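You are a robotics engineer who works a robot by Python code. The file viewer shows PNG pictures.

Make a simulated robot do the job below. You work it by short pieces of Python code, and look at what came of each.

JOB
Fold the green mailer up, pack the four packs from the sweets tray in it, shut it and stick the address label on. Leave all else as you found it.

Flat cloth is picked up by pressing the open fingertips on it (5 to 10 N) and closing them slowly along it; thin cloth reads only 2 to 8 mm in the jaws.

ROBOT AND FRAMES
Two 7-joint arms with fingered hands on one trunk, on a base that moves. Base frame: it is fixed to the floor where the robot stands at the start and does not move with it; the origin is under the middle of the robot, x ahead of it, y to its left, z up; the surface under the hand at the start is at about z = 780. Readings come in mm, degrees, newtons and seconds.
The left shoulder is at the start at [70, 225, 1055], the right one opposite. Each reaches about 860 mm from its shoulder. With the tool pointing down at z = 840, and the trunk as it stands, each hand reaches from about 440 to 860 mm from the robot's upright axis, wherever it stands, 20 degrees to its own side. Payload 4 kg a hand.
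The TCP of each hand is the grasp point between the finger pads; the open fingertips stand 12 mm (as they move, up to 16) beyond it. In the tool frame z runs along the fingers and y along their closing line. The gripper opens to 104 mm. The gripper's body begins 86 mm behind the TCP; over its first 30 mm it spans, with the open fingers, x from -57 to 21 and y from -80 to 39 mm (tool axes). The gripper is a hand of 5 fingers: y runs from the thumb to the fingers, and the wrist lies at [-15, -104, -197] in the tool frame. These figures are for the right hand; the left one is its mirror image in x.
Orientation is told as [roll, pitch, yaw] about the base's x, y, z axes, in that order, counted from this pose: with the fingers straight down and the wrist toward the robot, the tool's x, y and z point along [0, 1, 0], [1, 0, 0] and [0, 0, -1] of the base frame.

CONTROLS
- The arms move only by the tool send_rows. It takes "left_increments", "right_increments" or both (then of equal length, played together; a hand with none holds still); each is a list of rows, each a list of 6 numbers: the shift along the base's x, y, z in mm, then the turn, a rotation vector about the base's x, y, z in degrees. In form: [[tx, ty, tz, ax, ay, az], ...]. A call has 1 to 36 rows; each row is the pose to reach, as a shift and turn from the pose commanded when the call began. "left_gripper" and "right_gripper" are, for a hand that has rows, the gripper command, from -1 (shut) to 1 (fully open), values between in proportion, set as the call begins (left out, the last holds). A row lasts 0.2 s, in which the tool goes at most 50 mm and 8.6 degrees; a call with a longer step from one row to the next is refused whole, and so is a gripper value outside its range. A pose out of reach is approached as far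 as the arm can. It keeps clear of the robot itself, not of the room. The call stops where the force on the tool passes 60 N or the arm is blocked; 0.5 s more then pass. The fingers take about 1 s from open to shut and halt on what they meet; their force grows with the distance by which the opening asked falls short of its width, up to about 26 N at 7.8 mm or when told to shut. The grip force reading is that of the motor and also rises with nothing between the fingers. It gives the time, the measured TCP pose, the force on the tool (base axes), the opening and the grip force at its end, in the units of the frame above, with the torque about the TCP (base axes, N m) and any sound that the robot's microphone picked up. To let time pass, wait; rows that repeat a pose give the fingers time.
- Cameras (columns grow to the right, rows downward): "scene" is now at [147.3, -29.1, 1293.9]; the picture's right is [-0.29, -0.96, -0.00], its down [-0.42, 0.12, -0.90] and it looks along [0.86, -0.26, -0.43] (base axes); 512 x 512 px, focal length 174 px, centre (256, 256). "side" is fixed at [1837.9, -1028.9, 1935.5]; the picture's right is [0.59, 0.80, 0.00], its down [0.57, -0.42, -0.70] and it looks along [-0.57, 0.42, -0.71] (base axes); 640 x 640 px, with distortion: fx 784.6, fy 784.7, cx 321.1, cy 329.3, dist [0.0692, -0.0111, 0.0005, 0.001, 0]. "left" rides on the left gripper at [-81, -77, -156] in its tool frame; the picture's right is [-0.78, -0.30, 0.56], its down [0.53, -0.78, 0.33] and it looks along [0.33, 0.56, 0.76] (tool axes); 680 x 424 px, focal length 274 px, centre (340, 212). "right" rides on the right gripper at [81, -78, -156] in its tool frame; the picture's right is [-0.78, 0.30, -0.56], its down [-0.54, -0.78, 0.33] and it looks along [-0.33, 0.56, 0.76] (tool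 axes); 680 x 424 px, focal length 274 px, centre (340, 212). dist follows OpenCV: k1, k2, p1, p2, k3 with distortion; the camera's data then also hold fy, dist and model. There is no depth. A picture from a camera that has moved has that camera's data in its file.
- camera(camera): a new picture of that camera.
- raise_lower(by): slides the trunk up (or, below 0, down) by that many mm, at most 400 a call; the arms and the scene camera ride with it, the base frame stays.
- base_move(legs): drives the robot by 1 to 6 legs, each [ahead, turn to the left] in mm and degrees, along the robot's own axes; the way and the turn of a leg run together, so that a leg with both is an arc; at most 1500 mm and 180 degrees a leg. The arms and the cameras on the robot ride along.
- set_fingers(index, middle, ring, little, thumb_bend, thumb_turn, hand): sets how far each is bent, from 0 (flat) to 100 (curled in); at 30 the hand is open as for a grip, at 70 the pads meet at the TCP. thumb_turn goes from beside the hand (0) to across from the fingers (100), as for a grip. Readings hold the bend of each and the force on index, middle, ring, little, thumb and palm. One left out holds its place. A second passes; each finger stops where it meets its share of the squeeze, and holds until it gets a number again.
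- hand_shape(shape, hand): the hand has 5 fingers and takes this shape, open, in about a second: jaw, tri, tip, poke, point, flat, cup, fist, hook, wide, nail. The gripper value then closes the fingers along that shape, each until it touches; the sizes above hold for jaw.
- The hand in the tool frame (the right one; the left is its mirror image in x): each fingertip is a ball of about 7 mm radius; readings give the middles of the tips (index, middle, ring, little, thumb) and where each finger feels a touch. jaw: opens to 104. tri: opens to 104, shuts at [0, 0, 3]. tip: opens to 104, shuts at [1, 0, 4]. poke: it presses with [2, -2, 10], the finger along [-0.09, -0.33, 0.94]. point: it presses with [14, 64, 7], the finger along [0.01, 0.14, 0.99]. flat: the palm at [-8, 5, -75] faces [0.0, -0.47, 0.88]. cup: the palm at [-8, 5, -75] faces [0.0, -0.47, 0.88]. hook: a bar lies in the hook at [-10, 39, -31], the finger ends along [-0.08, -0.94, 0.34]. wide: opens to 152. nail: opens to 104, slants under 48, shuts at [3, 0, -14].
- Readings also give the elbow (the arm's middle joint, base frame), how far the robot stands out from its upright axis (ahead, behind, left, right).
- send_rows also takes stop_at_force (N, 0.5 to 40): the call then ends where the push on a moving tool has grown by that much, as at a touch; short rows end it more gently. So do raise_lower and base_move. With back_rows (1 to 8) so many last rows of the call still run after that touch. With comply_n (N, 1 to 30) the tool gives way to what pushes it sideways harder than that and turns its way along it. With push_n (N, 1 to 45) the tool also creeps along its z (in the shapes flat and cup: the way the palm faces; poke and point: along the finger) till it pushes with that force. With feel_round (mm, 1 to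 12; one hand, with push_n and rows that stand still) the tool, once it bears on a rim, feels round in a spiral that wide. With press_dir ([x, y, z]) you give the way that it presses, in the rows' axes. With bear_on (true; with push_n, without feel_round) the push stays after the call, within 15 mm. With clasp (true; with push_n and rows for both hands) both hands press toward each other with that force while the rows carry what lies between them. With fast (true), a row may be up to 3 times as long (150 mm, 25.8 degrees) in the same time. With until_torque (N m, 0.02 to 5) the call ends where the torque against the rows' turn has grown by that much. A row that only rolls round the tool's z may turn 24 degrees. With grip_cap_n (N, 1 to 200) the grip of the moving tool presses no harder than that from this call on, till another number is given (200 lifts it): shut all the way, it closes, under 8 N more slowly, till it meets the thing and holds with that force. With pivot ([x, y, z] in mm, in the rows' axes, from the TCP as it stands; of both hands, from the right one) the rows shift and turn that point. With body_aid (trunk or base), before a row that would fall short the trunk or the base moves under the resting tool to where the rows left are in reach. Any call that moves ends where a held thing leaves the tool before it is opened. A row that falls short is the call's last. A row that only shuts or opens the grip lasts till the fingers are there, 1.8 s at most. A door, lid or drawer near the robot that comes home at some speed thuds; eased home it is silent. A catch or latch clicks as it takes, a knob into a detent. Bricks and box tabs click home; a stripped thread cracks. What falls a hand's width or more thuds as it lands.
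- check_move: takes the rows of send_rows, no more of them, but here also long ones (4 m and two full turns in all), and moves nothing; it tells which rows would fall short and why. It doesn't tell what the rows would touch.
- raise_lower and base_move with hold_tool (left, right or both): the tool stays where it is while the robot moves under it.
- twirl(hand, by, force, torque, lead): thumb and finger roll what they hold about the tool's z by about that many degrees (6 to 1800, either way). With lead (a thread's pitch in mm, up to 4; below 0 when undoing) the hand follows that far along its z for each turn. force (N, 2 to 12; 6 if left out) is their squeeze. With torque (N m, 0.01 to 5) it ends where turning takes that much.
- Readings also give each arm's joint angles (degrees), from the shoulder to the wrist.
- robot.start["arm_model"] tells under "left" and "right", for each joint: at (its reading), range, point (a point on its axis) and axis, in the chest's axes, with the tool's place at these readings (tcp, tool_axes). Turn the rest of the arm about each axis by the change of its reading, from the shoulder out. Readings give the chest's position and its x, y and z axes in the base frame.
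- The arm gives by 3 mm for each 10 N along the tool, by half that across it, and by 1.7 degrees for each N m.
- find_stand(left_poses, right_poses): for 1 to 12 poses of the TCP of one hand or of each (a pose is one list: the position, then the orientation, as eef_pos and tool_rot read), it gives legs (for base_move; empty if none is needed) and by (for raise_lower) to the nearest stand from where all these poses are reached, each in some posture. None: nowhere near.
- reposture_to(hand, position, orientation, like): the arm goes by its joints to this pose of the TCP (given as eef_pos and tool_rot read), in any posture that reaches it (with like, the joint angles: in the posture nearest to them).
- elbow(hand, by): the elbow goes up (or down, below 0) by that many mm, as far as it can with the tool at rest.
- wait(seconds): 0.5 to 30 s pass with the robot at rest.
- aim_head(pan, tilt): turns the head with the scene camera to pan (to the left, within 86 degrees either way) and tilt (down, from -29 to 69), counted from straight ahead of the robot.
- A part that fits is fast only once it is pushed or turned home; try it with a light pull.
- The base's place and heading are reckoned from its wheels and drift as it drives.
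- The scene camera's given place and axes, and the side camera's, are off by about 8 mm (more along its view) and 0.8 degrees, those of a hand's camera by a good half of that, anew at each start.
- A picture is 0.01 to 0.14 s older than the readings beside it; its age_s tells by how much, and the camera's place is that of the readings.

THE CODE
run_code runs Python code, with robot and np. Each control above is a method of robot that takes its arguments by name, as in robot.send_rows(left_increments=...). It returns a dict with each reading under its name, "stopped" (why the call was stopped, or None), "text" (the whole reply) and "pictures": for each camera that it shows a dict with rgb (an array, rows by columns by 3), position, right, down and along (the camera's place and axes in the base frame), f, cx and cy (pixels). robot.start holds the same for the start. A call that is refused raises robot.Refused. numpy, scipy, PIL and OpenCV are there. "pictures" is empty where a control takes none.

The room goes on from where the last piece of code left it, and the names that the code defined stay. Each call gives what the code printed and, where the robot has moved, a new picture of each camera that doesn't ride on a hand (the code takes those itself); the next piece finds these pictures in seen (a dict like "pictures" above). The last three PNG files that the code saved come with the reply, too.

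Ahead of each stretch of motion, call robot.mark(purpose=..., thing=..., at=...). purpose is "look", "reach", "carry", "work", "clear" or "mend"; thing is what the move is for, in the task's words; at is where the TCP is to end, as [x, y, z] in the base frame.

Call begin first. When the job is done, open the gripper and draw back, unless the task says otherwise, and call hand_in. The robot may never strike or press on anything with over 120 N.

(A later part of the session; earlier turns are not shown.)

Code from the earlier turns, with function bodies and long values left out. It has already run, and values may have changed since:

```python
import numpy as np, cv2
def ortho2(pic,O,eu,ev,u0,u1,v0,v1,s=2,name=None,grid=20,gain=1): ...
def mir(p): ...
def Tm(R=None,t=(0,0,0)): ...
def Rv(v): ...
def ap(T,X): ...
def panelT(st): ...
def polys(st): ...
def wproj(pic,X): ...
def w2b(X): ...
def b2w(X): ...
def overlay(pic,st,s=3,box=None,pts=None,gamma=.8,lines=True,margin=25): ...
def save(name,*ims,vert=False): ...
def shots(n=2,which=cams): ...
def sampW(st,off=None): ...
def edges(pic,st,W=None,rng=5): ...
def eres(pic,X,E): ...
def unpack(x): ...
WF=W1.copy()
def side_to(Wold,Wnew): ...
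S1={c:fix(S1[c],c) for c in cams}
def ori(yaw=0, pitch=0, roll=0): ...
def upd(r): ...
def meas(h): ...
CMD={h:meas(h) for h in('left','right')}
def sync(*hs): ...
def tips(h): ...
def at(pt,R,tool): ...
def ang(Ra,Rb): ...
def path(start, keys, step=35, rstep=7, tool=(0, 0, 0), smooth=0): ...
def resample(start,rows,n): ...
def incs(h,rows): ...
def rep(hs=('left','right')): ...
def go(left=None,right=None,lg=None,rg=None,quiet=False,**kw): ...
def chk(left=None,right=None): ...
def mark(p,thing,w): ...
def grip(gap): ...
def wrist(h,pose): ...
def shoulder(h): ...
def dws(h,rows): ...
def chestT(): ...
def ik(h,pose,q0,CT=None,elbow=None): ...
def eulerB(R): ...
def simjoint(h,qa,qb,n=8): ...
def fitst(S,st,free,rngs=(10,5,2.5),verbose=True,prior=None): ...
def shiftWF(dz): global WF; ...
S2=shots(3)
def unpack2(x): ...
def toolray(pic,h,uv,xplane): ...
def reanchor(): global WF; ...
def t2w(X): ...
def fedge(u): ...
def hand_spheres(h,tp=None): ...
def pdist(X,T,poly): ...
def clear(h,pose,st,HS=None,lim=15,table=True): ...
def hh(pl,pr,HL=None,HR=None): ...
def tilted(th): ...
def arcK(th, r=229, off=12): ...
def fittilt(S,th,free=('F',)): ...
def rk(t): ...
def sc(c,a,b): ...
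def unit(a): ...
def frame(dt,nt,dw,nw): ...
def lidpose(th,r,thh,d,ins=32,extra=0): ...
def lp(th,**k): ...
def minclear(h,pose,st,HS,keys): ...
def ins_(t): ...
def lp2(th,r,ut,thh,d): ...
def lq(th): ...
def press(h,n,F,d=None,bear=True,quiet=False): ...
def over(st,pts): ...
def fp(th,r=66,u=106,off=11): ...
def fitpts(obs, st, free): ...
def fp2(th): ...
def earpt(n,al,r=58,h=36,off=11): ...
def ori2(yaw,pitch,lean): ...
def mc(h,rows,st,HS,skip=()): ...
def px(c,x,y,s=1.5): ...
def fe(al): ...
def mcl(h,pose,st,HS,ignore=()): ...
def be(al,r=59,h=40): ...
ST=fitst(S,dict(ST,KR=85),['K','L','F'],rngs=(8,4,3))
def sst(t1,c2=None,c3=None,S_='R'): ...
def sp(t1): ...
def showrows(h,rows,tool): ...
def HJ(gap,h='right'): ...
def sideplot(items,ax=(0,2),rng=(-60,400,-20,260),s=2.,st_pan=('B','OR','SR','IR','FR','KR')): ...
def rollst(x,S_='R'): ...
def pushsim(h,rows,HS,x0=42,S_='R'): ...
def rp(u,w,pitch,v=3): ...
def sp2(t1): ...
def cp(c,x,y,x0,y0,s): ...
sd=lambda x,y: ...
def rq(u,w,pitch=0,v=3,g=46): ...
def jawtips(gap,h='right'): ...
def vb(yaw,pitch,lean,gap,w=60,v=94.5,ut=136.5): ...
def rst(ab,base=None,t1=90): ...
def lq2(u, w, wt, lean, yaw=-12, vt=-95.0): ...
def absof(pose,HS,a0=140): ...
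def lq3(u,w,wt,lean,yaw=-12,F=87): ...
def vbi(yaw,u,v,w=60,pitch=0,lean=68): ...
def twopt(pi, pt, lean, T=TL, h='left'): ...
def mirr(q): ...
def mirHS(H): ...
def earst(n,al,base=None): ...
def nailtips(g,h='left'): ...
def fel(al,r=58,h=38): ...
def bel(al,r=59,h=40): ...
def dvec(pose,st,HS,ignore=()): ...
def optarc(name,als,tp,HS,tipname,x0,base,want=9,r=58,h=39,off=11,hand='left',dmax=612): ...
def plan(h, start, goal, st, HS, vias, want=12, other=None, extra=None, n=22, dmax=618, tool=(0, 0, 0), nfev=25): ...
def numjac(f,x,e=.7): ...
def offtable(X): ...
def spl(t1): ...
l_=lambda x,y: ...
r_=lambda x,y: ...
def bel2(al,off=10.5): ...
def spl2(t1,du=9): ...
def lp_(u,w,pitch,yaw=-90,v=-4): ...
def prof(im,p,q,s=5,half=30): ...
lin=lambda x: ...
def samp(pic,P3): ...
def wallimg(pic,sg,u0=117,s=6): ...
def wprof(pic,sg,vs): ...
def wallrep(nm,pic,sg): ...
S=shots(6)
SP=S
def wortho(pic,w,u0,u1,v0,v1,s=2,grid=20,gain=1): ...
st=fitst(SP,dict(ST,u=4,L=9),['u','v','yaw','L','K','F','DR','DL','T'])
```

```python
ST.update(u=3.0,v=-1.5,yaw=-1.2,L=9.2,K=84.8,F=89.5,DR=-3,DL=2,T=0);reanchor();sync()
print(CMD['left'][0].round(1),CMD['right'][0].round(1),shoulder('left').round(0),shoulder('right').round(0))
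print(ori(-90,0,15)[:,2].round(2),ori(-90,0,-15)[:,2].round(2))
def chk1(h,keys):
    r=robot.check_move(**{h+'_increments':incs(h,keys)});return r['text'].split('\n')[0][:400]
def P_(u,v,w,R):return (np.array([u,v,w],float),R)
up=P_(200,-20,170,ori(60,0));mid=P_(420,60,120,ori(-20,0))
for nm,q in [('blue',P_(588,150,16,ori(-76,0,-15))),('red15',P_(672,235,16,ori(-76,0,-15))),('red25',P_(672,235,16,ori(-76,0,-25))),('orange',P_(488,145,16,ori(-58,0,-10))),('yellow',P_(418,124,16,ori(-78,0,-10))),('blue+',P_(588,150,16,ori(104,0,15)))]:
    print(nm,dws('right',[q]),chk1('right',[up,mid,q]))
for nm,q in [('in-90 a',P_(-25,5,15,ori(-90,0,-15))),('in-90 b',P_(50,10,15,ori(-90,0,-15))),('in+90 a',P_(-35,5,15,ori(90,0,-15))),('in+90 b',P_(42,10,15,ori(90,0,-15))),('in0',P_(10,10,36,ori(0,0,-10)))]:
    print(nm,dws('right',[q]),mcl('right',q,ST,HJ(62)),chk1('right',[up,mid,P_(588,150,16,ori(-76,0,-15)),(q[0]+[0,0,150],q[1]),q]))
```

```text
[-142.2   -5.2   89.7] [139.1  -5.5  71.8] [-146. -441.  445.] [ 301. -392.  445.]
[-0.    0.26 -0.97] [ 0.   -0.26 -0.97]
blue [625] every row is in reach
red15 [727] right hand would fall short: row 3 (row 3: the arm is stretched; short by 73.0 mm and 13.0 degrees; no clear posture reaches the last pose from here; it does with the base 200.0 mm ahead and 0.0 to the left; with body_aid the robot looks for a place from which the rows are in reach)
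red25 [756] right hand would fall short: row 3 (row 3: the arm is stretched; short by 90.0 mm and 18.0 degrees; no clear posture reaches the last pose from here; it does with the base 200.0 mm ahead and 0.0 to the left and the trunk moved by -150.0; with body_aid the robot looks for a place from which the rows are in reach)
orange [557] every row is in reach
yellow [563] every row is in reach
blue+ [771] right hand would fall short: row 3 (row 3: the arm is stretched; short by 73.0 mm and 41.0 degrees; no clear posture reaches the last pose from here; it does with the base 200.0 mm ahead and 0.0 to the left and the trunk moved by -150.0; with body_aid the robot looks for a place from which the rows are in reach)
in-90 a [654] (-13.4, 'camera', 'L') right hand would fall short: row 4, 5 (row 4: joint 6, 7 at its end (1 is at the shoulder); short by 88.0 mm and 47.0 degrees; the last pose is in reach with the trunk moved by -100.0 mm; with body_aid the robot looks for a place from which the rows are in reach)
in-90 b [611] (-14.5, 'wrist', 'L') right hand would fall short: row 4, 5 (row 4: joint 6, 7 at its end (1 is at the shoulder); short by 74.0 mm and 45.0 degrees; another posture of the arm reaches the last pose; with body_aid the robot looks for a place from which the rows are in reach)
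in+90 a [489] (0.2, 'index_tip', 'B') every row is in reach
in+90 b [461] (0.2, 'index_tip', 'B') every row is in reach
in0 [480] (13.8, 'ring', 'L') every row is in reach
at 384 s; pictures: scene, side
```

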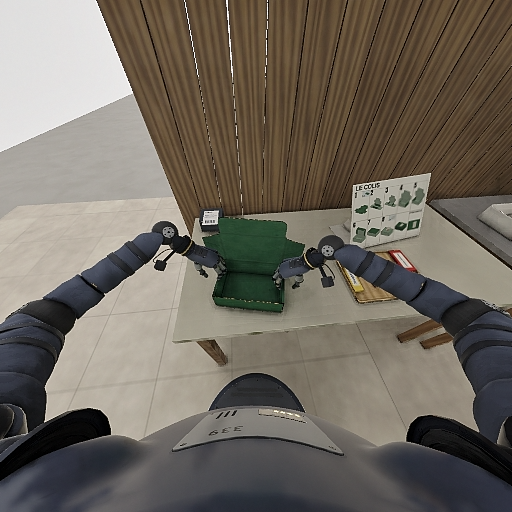

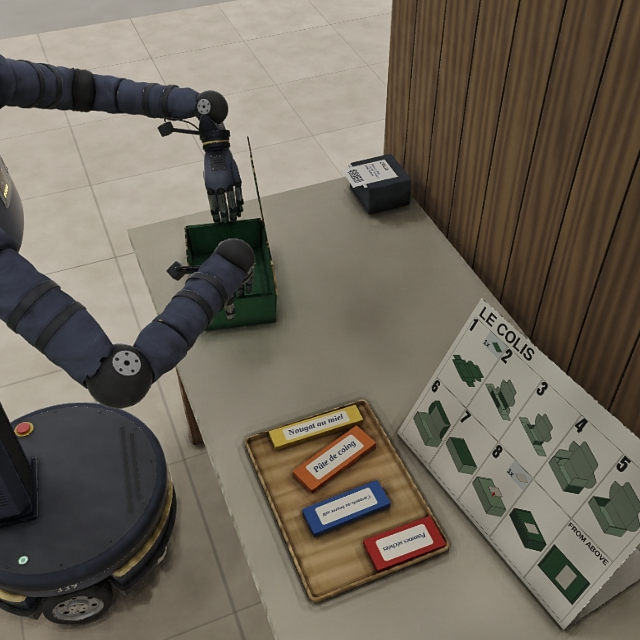

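```python
for nm,q in [('blue',P_(588,150,16,ori(-76,0,15))),('blue5',P_(588,150,16,ori(-76,0,5))),('red15',P_(672,230,16,ori(-76,0,15))),('red20',P_(672,225,16,ori(-76,0,20))),('red25',P_(672,225,16,ori(-76,0,25))),('orange',P_(488,145,16,ori(-58,0,10))),('yellow',P_(418,124,16,ori(-78,0,10)))]:
    print(nm,dws('right',[q]),chk1('right',[up,mid,q]))
for nm,q in [('in-90 a',P_(-25,5,16,ori(-90,0,15))),('in-90 b',P_(50,10,16,ori(-90,0,15))),('in-90 a20',P_(-25,5,16,ori(-90,0,22))),('in-90 b20',P_(50,10,16,ori(-90,0,22))),('in-70 a',P_(-25,5,16,ori(-70,0,15))),('in-60 a',P_(-25,5,16,ori(-60,0,15))),('in+90 a',P_(-35,0,16,ori(90,0,8))),('in+90 b',P_(42,-5,16,ori(90,0,15))),('in0',P_(10,10,36,ori(0,0,10)))]:
    print(nm,dws('right',[q]),mcl('right',q,ST,HJ(62),ignore=[(n+'_tip','B') for n in('index','middle','ring','little','thumb')]),chk1('right',[up,mid,P_(588,150,16,ori(-76,0,15)),(q[0]+[0,-10,110],q[1]),q]))
```

```text
blue [552] every row is in reach
blue5 [573] every row is in reach
red15 [652] right hand would fall short: row 3 (row 3: the arm is stretched; short by 11.0 mm and 2.0 degrees; the last pose is in reach with the trunk moved by -50.0 mm; with body_aid the robot looks for a place from which the rows are in reach)
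red20 [639] every row is in reach
red25 [632] every row is in reach
orange [515] every row is in reach
yellow [506] every row is in reach
in-90 a [594] (5.2, 'palm', 'F') right hand would fall short: row 4, 5 (row 4: joint 7 at its end (1 is at the shoulder); short by 4.0 mm and 2.0 degrees; the last pose is in reach with the trunk moved by -50.0 mm; with body_aid the robot looks for a place from which the rows are in reach)
in-90 b [546] (0.6, 'ring', 'IR') every row is in reach
in-90 a20 [586] (-5.0, 'palm', 'F') every row is in reach
in-90 b20 [537] (-0.2, 'palm', 'F') every row is in reach
in-70 a [556] (11.4, 'ring', 'B') every row is in reach
in-60 a [537] (11.4, 'ring', 'B') every row is in reach
in+90 a [546] (-10.3, 'wrist', 'L') every row is in reach
in+90 b [536] (-26.3, 'wrist', 'DR') every row is in reach
in0 [441] (13.4, 'ring', 'K') every row is in reach
at 384 s; pictures: scene, side
```

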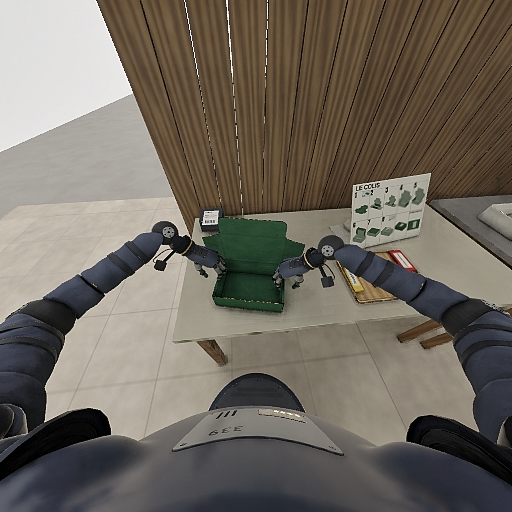

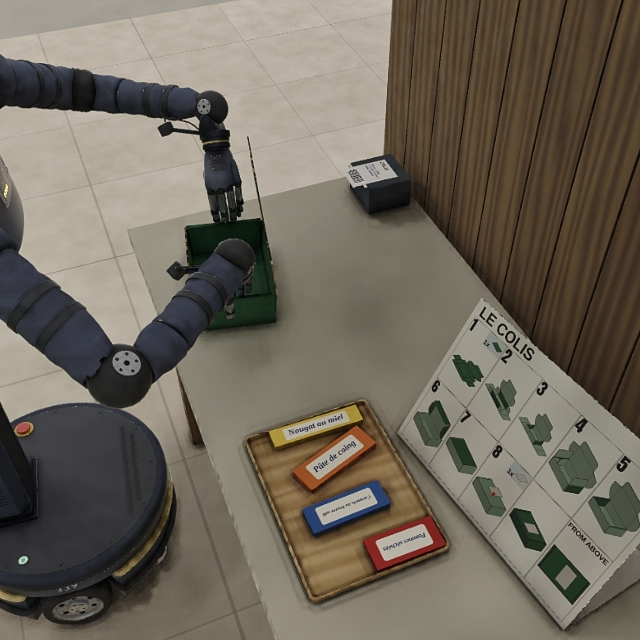

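```python
def flap_pt(st,k,s,d,off=0):
    T=panelT(st)[k];sg=1 if k=='DR' else -1
    return ap(T,np.array([sg*(114+d),160+s,off],float))
print(flap_pt(ST,'DR',70,58,0).round(1),flap_pt(ST,'DR',70,58,-10).round(1))
def dstate(th,k='DR',base=None):
    b=ST if base is None else base
    c=max(0,np.cos(np.radians(th))-.2*np.sin(np.radians(th)))*min(1,max(th,0)/8)
    return dict(b,**{k:th},K=b['K']+4*c,L=b['L']+6*c)
ths=[0,10,25,40,55,70,85,105]
H=HJ(104);tipI=np.array([6,59,3.])
res=[]
for yaw in(10,20,30,45,60,75):
  for pit in(15,30,45,60):
    for rol in(-30,-15,0,15,30):
        R=ori(yaw,pit,rol);m=[]
        for th in ths:
            st=dstate(th);q=at(flap_pt(st,'DR',74,57,-10),R,tipI)
            m.append(mcl('right',q,st,H,ignore=[('index_tip','DR')]))
        res.append((min(m),yaw,pit,rol))
res.sort(reverse=True)
for x in res[:25]:print(x)
```

```text
[171.9  87.2 150.7] [171.4  97.2 151.4]
((2.0, 'index', 'DR'), 60, 15, 30)
((-0.3, 'middle_tip', 'DR'), 75, 30, 30)
((-0.5, 'middle_tip', 'DR'), 75, 45, 30)
((-0.7, 'middle_tip', 'DR'), 75, 60, 30)
((-0.8, 'index', 'DR'), 75, 30, 15)
((-1.1, 'index', 'DR'), 75, 60, 15)
((-1.1, 'index', 'DR'), 60, 30, 30)
((-1.2, 'index', 'DR'), 75, 45, 15)
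((-1.6, 'index', 'DR'), 45, 15, 30)
((-2.0, 'index', 'DR'), 75, 60, 0)
((-2.5, 'index', 'DR'), 60, 15, 15)
((-2.7, 'index', 'DR'), 75, 60, -15)
((-2.8, 'index', 'DR'), 60, 45, 30)
((-3.0, 'index', 'DR'), 75, 60, -30)
((-3.1, 'ring', 'DR'), 75, 15, 30)
((-3.2, 'index', 'DR'), 60, 60, 30)
((-3.3, 'ring', 'DR'), 75, 15, 15)
((-3.6, 'index', 'DR'), 75, 45, 0)
((-3.8, 'index', 'DR'), 60, 60, 15)
((-3.8, 'index', 'DR'), 60, 60, -15)
((-4.0, 'index', 'DR'), 60, 60, 0)
((-4.0, 'index', 'DR'), 60, 60, -30)
((-4.3, 'index', 'DR'), 45, 60, -30)
((-4.5, 'index', 'DR'), 45, 60, -15)
((-4.5, 'index', 'DR'), 30, 60, -15)
at 384 s; pictures: none, as the robot has not moved
```

```python
for Ra,Rb in[((80,30,15),(55,30,15)),((80,35,5),(50,35,10)),((75,25,25),(55,25,20))]:
    print(Ra,Rb);keys=[]
    for th in ths:
        f=th/105;R=ori(*(np.array(Ra)*(1-f)+np.array(Rb)*f));st=dstate(th);q=at(flap_pt(st,'DR',76,59,-10),R,tipI);keys.append(q)
        print(' ',th,q[0].round(0),dws('right',[q]),clear('right',q,st,H,lim=6))
    q0=(keys[0][0]+[40,10,0],keys[0][1])
    print(chk1('right',[(CMD['right'][0]+[0,0,40],CMD['right'][1]),q0]+keys))
```

```text
(80, 30, 15) (55, 30, 15)
  0 [225.  83. 130.] [541] {('index_tip', 'DR'): 0, ('index', 'DR'): 1}
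  10 [225.  53. 127.] [508] {('index_tip', 'DR'): 0, ('index', 'DR'): 5}
  25 [222.  37. 124.] [484] {('index_tip', 'DR'): 0}
  40 [215.  23. 123.] [460] {('index_tip', 'DR'): 0}
  55 [204.  12. 123.] [438] {('index_tip', 'DR'): 0}
  70 [190.   4. 124.] [417] {('index_tip', 'DR'): 0}
  85 [174.  -1. 125.] [399] {('index_tip', 'DR'): 0}
  105 [151.  -7. 125.] [378] {('index_tip', 'DR'): 0, ('middle_tip', 'DR'): 5}
every row is in reach
(80, 35, 5) (50, 35, 10)
  0 [223.  88. 125.] [532] {('index_tip', 'DR'): -1, ('index', 'DR'): -1}
  10 [223.  58. 123.] [498] {('index_tip', 'DR'): 0, ('index', 'DR'): 3}
  25 [220.  41. 120.] [472] {('index_tip', 'DR'): 0, ('index', 'DR'): 5}
  40 [213.  26. 118.] [447] {('index_tip', 'DR'): 0}
  55 [202.  14. 118.] [424] {('index_tip', 'DR'): 0}
  70 [188.   5. 119.] [402] {('index_tip', 'DR'): 0}
  85 [171.  -1. 121.] [382] {('index_tip', 'DR'): 0}
  105 [147.  -7. 120.] [362] {('index_tip', 'DR'): 0}
every row is in reach
(75, 25, 25) (55, 25, 20)
  0 [225.  76. 135.] [539] {('index_tip', 'DR'): 0, ('index', 'DR'): 3}
  10 [225.  46. 132.] [507] {('index_tip', 'DR'): 0}
  25 [222.  31. 129.] [484] {('index_tip', 'DR'): 0}
  40 [215.  18. 127.] [461] {('index_tip', 'DR'): 0}
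  55 [204.   8. 127.] [440] {('index_tip', 'DR'): 0}
  70 [191.   1. 129.] [421] {('index_tip', 'DR'): 0}
  85 [175.  -4. 130.] [404] {('index_tip', 'DR'): 0}
  105 [152.  -9. 129.] [384] {('index_tip', 'DR'): 0, ('middle_tip', 'DR'): 5}
every row is in reach
at 384 s; pictures: scene, side
```

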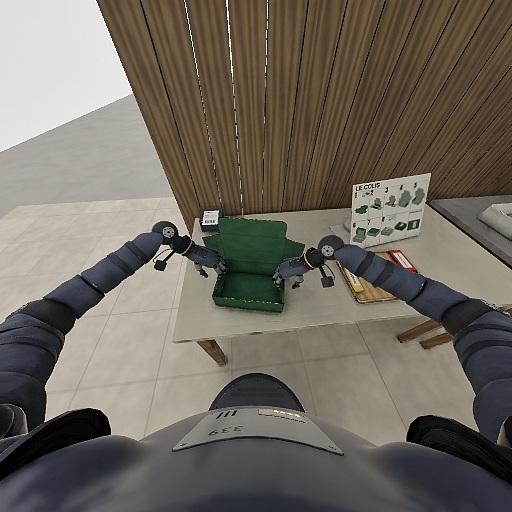

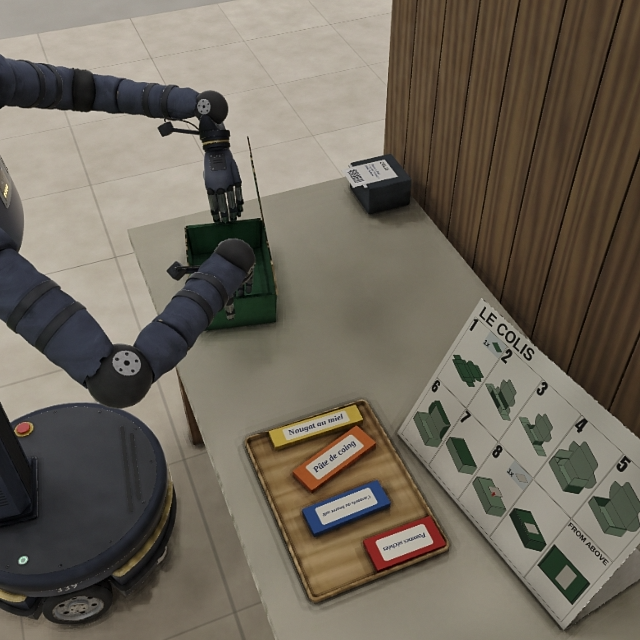

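```python
Ra,Rb=np.array((80,30,15.)),np.array((55,30,15.))
def dkey(th,off=-10,s=76,d=59):
    f=th/105;R=ori(*(Ra*(1-f)+Rb*f));return at(flap_pt(dstate(th),'DR',s,d,off),R,tipI)
k0=dkey(0,-17)
p,Rc=CMD['right']
keys=[(p+[3,0,45],Rc),P_(235,0,128,ori(86,15,5)),P_(272,60,130,ori(82,28,12)),(k0[0]+[30,4,0],k0[1]),k0]
rows=path(CMD['right'],keys,step=30,smooth=18)
print(len(rows),[mcl('right',q,ST,H) for q in rows])
mark('reach','right dust flap of the mailer lid',k0[0])
r=go(right=rows,rg=1)
print(tips('right').round(1),flap_pt(ST,'DR',76,59,-17).round(1))
S=shots(3)
save('a.png',overlay(S['side'],ST,700),overlay(S['scene'],ST,700))
save('b.png',overlay(S['left'],ST,1.4,[0,0,680,424]),overlay(S['right'],ST,1.4,[0,0,680,424]))
```

```text
9 [(23.5, 'palm', 'DR'), (20.9, 'palm', 'DR'), (18.9, 'palm', 'DR'), (23.9, 'little', 'DR'), (18.2, 'little', 'DR'), (16.8, 'ring', 'DR'), (23.8, 'middle_tip', 'DR'), (11.6, 'index_tip', 'DR'), (3.9, 'index_tip', 'DR')]
t 387.2 stopped: None
  ! left_touch: [-, [9.4, 22.9, 10.9], -, -, -]
  ! right joints allow a turn about the tool's z of: [50.0, -100.0]
  right tcp [227.4  90.5 129.5] err [ 2.8  0.  -0.7] 0.3 F [ 0.4 -0.5 -0.6] gap 99.0 fing [0.0, 0.1, 0.0, 0.0, 0.1, 0.1] q [42, 46, -45, 70, 126, -67, -69]
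[[175.8 100.5 157.4]
 [178.4 116.5 151.6]
 [182.6 133.6 151.1]
 [197.9 149.7 161.9]
 [275.6  73.3  98.8]] [172.  103.8 157.9]
at 387 s; pictures: scene, side, a.png, b.png
```

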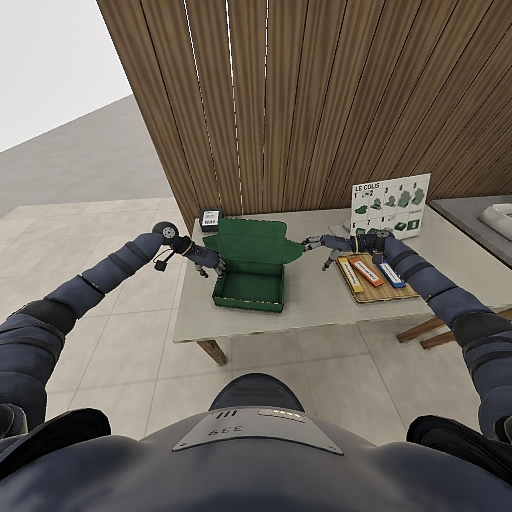

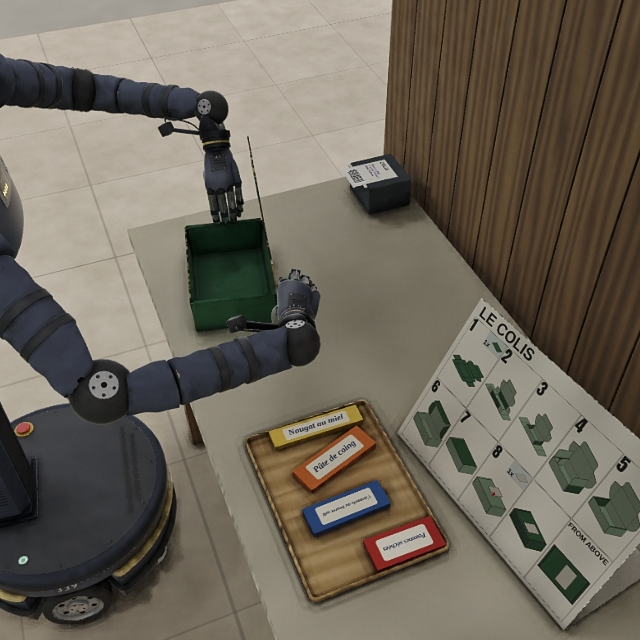

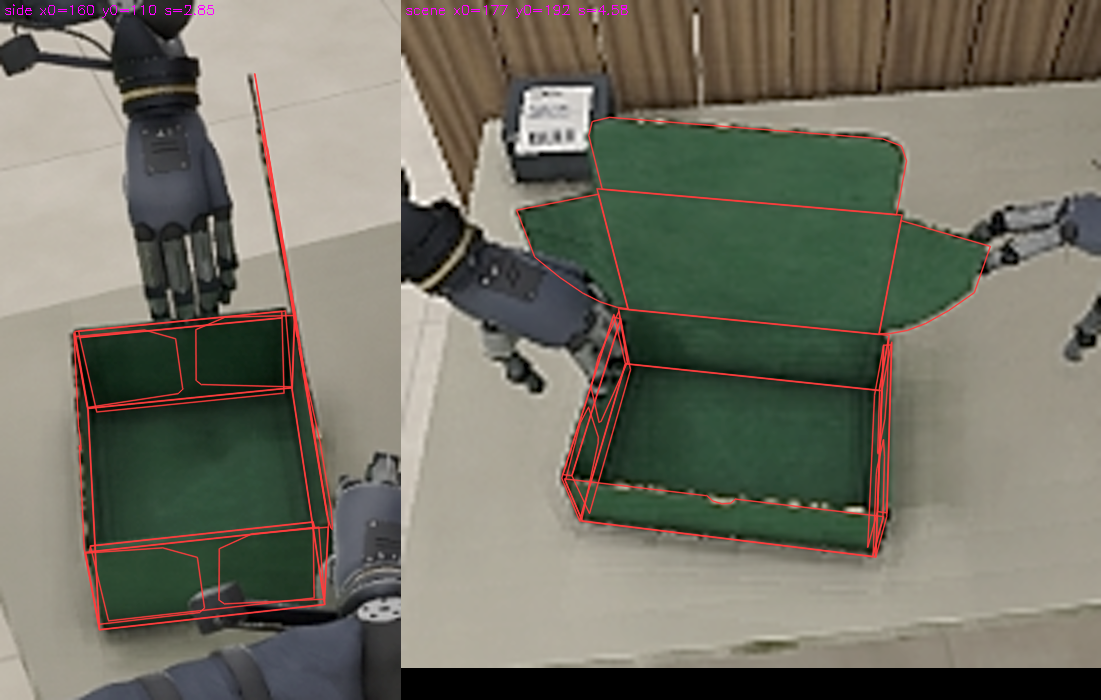

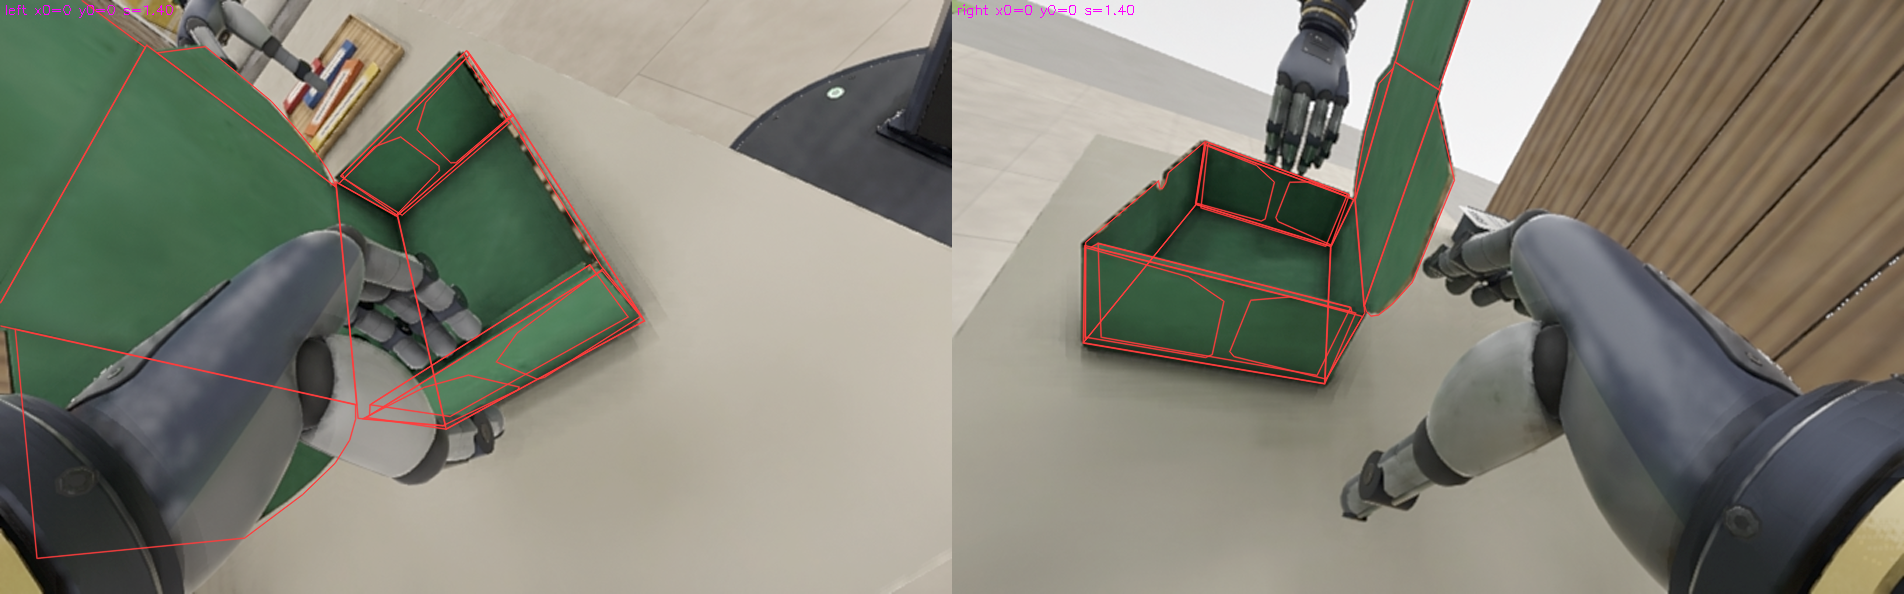

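```python
sync('right')
keys=[dkey(th,d=57) for th in(0,10,25,40,55)]
rows=path(CMD['right'],keys,step=14,smooth=8)
mark('work','fold the right dust flap of the mailer lid',keys[-1][0])
r=go(right=rows,rg=1)
print(tips('right')[0].round(1))
S=shots(3)
st=fitst(S,dstate(55),['u','v','yaw','L','K','DR'])
save('a.png',overlay(S['side'],st,700),overlay(S['scene'],st,700))
save('b.png',overlay(S['right'],st,3,[60,0,440,330]),overlay(S['right'],st,8,[230,150,330,270],lines=False))
```

```text
t 388.9 stopped: None
  ! left_touch: [-, [8.1, 20.4, 11.2], -, -, -]
  ! right_touch: [[9.8, 61.0, 6.6], -, -, -, -]
  ! right joints allow a turn about the tool's z of: [20.0, -150.0]
  right tcp [203.7  16.6 123. ] err [0.9 2.7 0.2] 0.3 F [2.2 1.8 0.2] gap 99.0 fing [2.9, 0.0, 0.0, 0.0, 0.0, 0.0] q [26, 59, -45, 100, 124, -37, -58]
[155.6  37.7 151.1]
{'side': 82, 'scene': 115, 'left': 8, 'right': 75} med 0.49 {'u': (-4.1, 0.4), 'v': (2.1, 0.4), 'yaw': (1.0, 0.2), 'L': (17.2, 0.4), 'K': (89.4, 0.3), 'DR': (35.0, 1.4)}
at 389 s; pictures: scene, side, a.png, b.png
```

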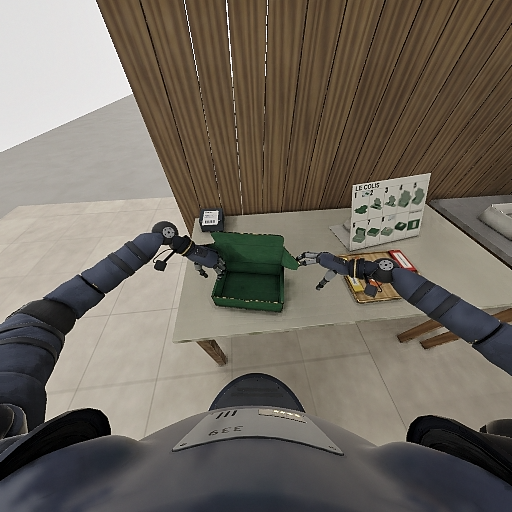

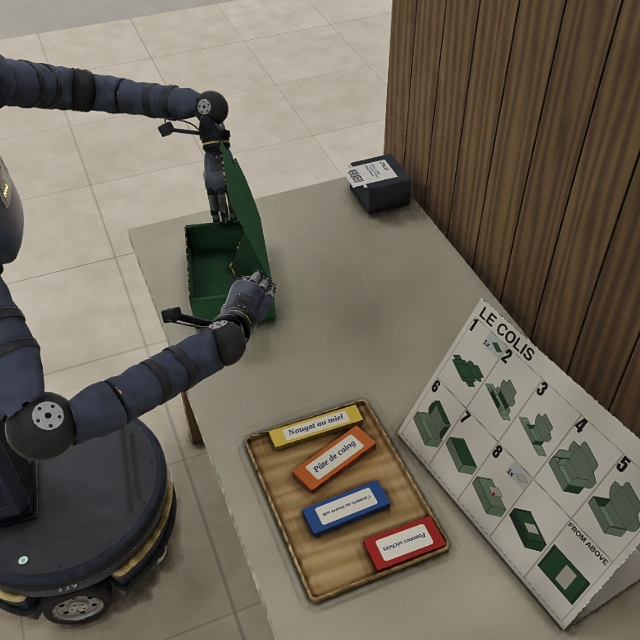

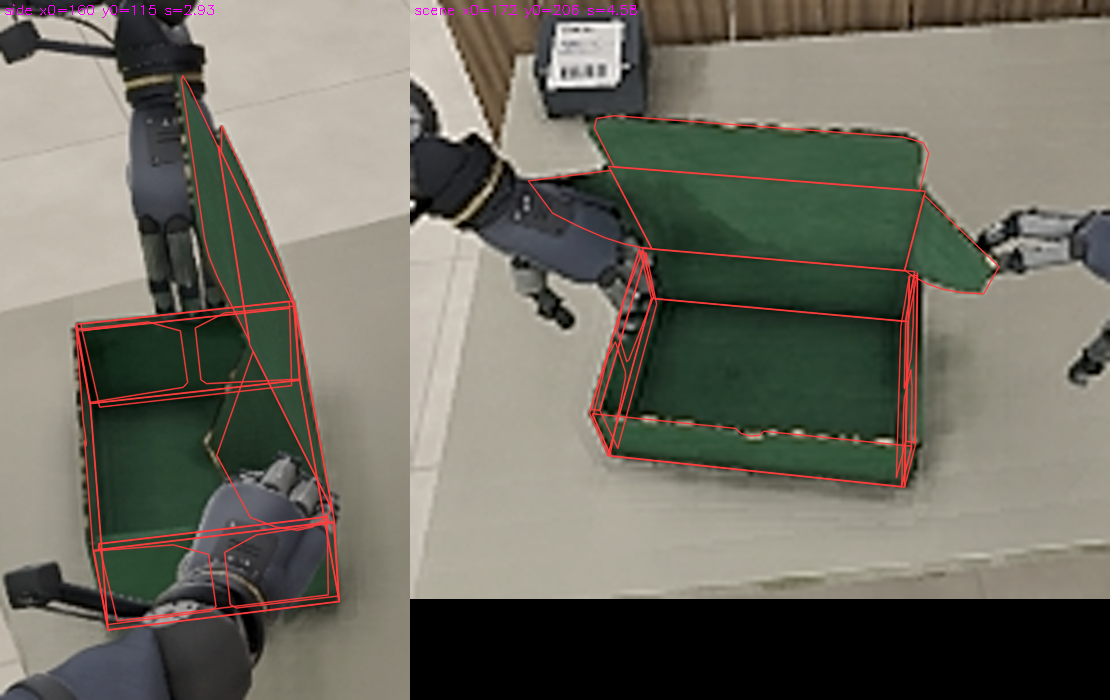

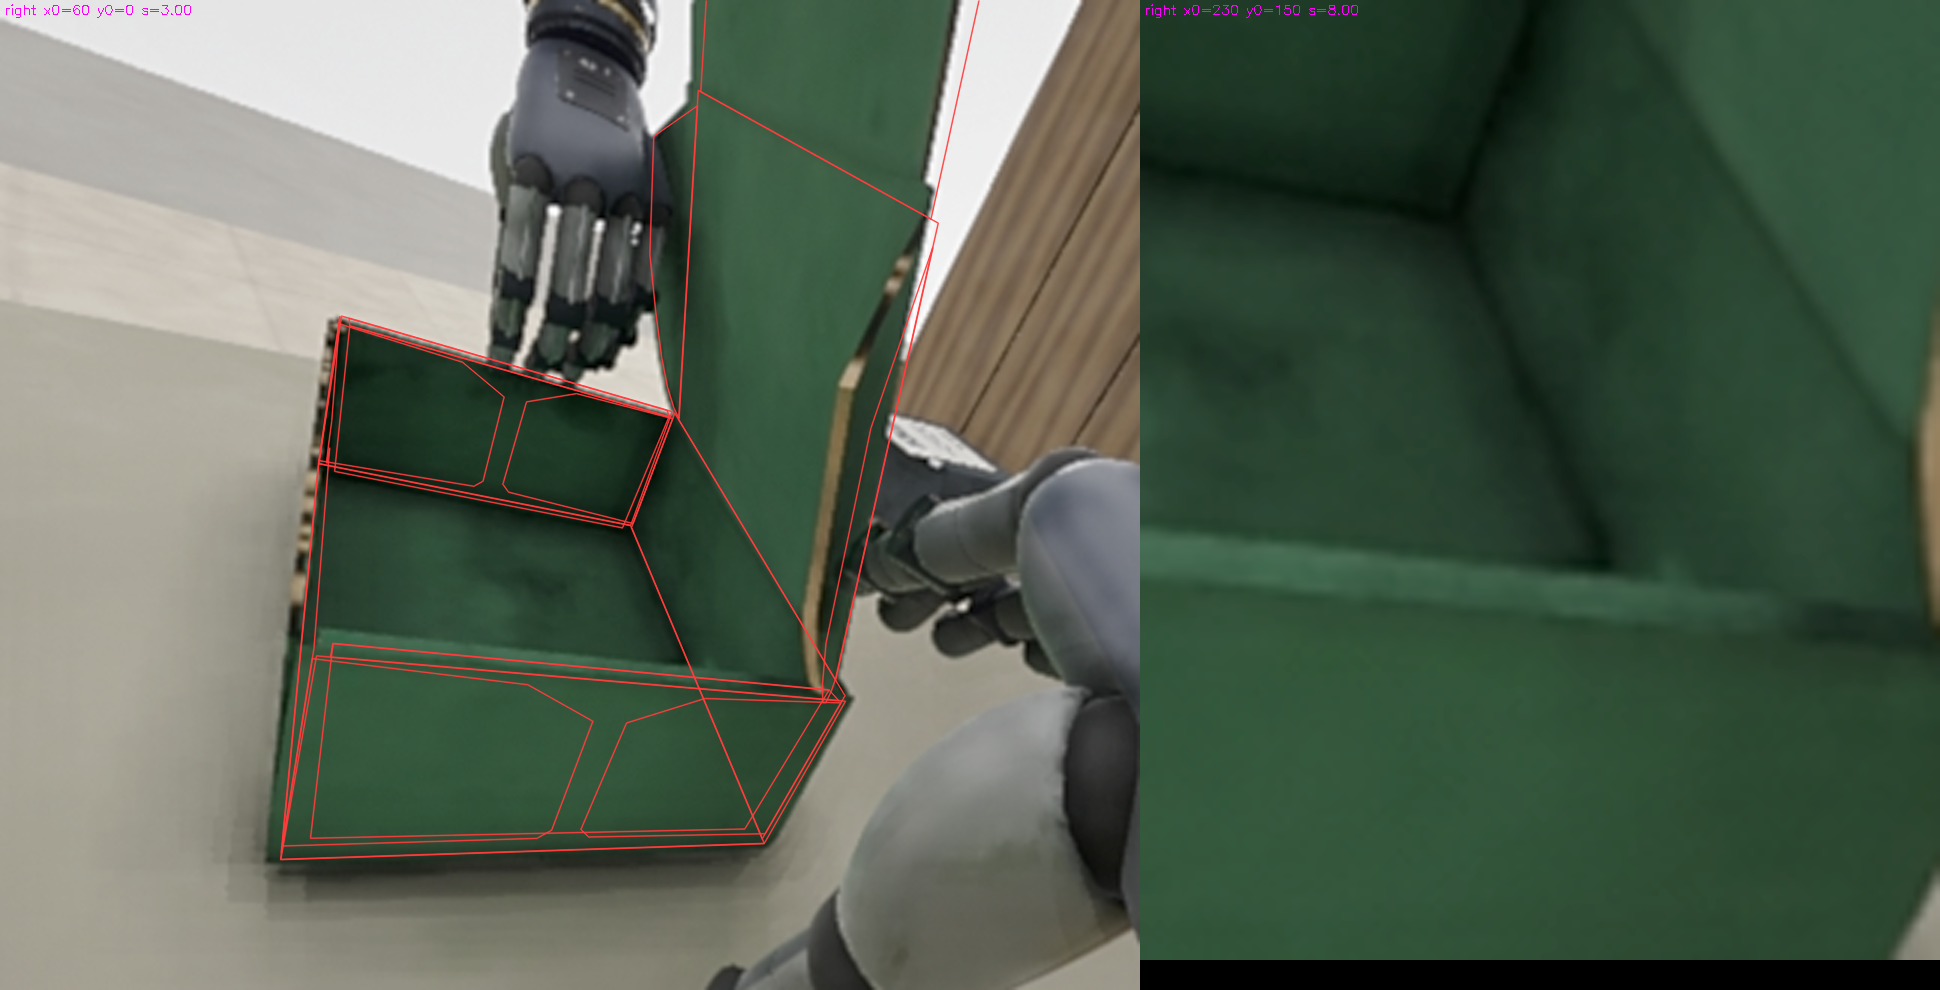

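```python
R1=ori(62,30,15);R2=ori(55,30,15)
keys=[at([140,30,153],R1,tipI),at([122,27,154],ori(58,30,15),tipI),at([105,26,155],R2,tipI)]
rows=path(CMD['right'],keys,step=12,smooth=6)
mark('work','fold the right dust flap of the mailer lid',keys[-1][0])
r=go(right=rows,rg=1)
print(tips('right')[0].round(1))
S=shots(3)
st=fitst(S,dict(ST,DR=100,K=86,L=11),['u','v','yaw','L','K','DR'])
save('a.png',overlay(S['side'],st,700),overlay(S['scene'],st,700))
save('b.png',overlay(S['right'],st,2.5,[60,0,440,380]),overlay(S['left'],st,3,[60,0,380,300]))
```

```text
t 390.3 stopped: None
  ! left_touch: [-, [8.2, 19.8, 10.1], -, -, -]
  ! right_touch: [[10.2, 63.8, 8.5], -, -, -, -]
  ! right joints allow a turn about the tool's z of: [0.0, 0.0]
  right tcp [148.1  -3.  126.7] err [ 0.7  2.1 -0.8] 0.1 F [2.6 0.8 0.7] gap 96.1 fing [2.3, 0.1, 0.0, 0.1, 0.1, 0.0] q [36, 62, -65, 115, 81, -11, -8]
[107.4  27.4 155.3]
{'side': 85, 'scene': 111, 'left': 11, 'right': 56} med 0.63 {'u': (-7.3, 0.4), 'v': (2.9, 0.4), 'yaw': (2.0, 0.2), 'L': (12.9, 0.5), 'K': (88.9, 0.3), 'DR': (100.4, 2.7)}
at 390 s; pictures: scene, side, a.png, b.png
```

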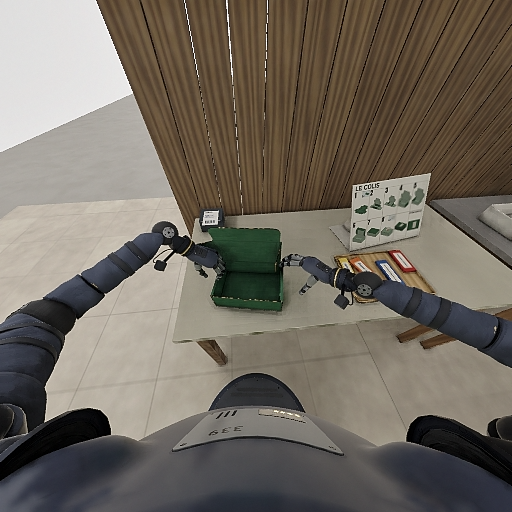

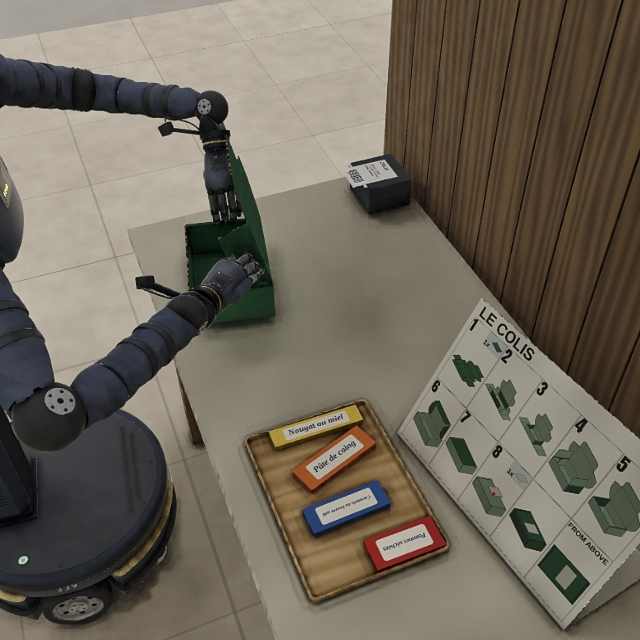

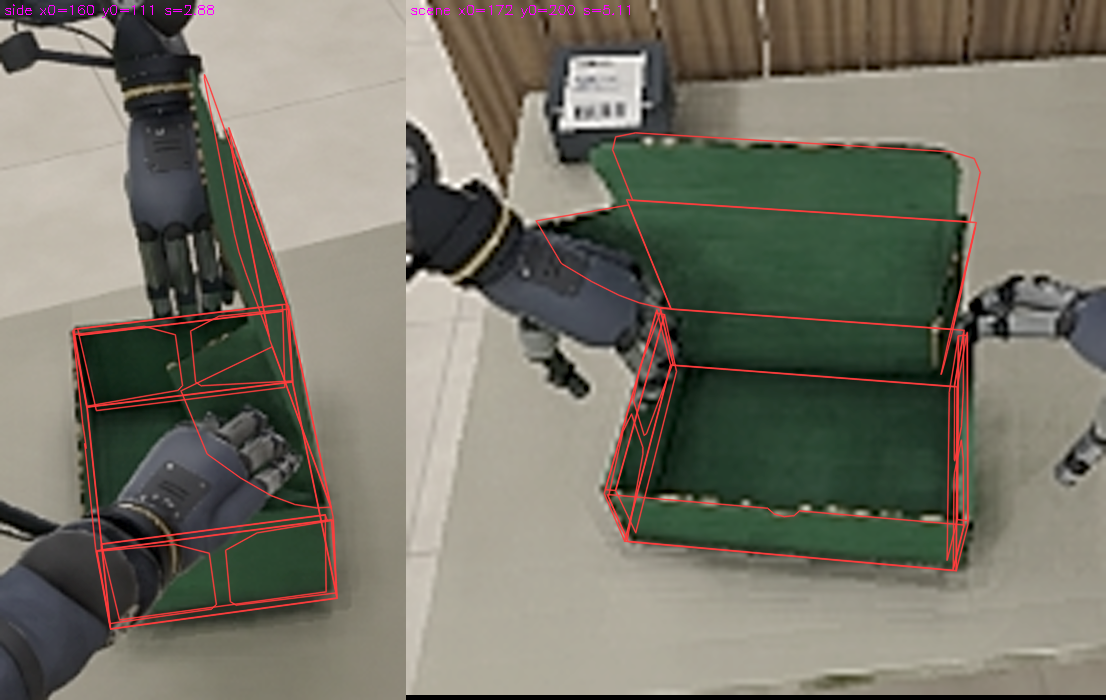

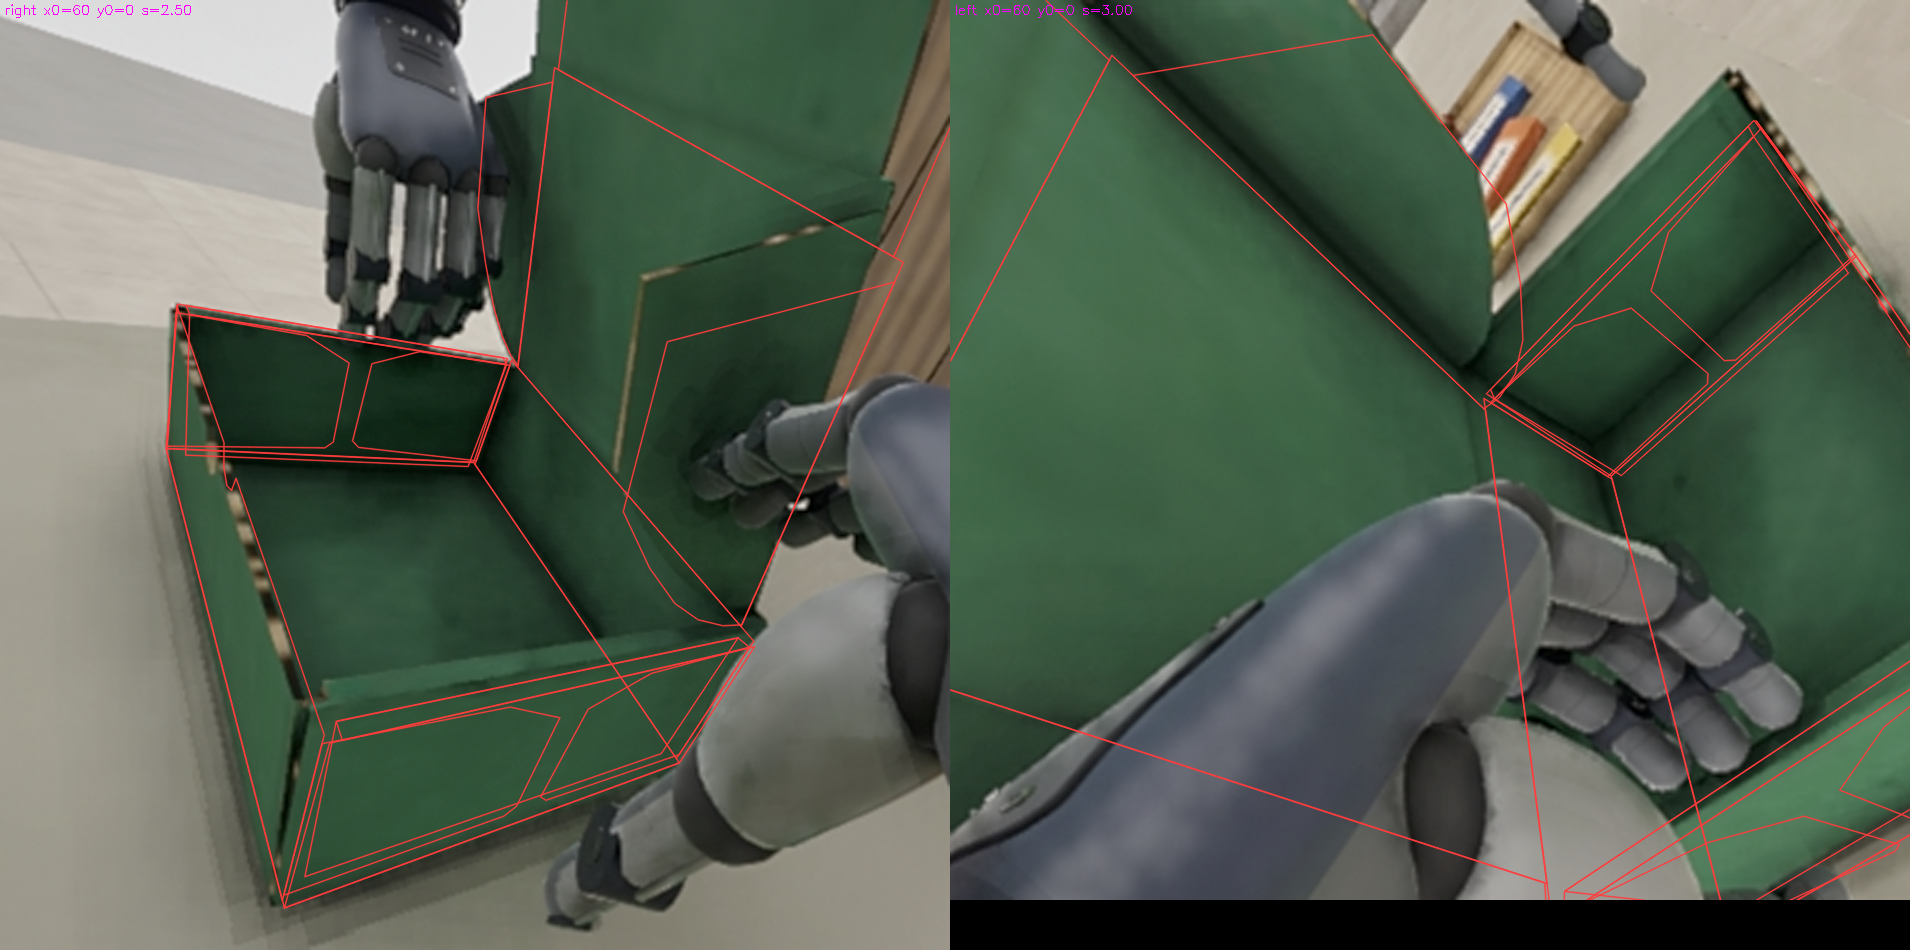

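```python
st=fitst(S,dict(ST,DR=88,K=88,L=13,ry=-3,w=9,u=-4),['u','v','yaw','ry','w','L','K','DR'],rngs=(14,8,4,2.5))
save('b.png',overlay(S['right'],st,2.5,[60,0,440,380]),overlay(S['left'],st,3,[60,0,380,300]))
```

```text
{'side': 83, 'scene': 118, 'left': 29, 'right': 67} med 0.42 {'u': (0.3, 0.3), 'v': (-1.3, 0.5), 'yaw': (0.1, 0.2), 'ry': (-4.6, 0.1), 'w': (13.2, 0.3), 'L': (16.4, 0.4), 'K': (87.8, 0.3), 'DR': (86.2, 2.6)}
at 390 s; pictures: b.png
```

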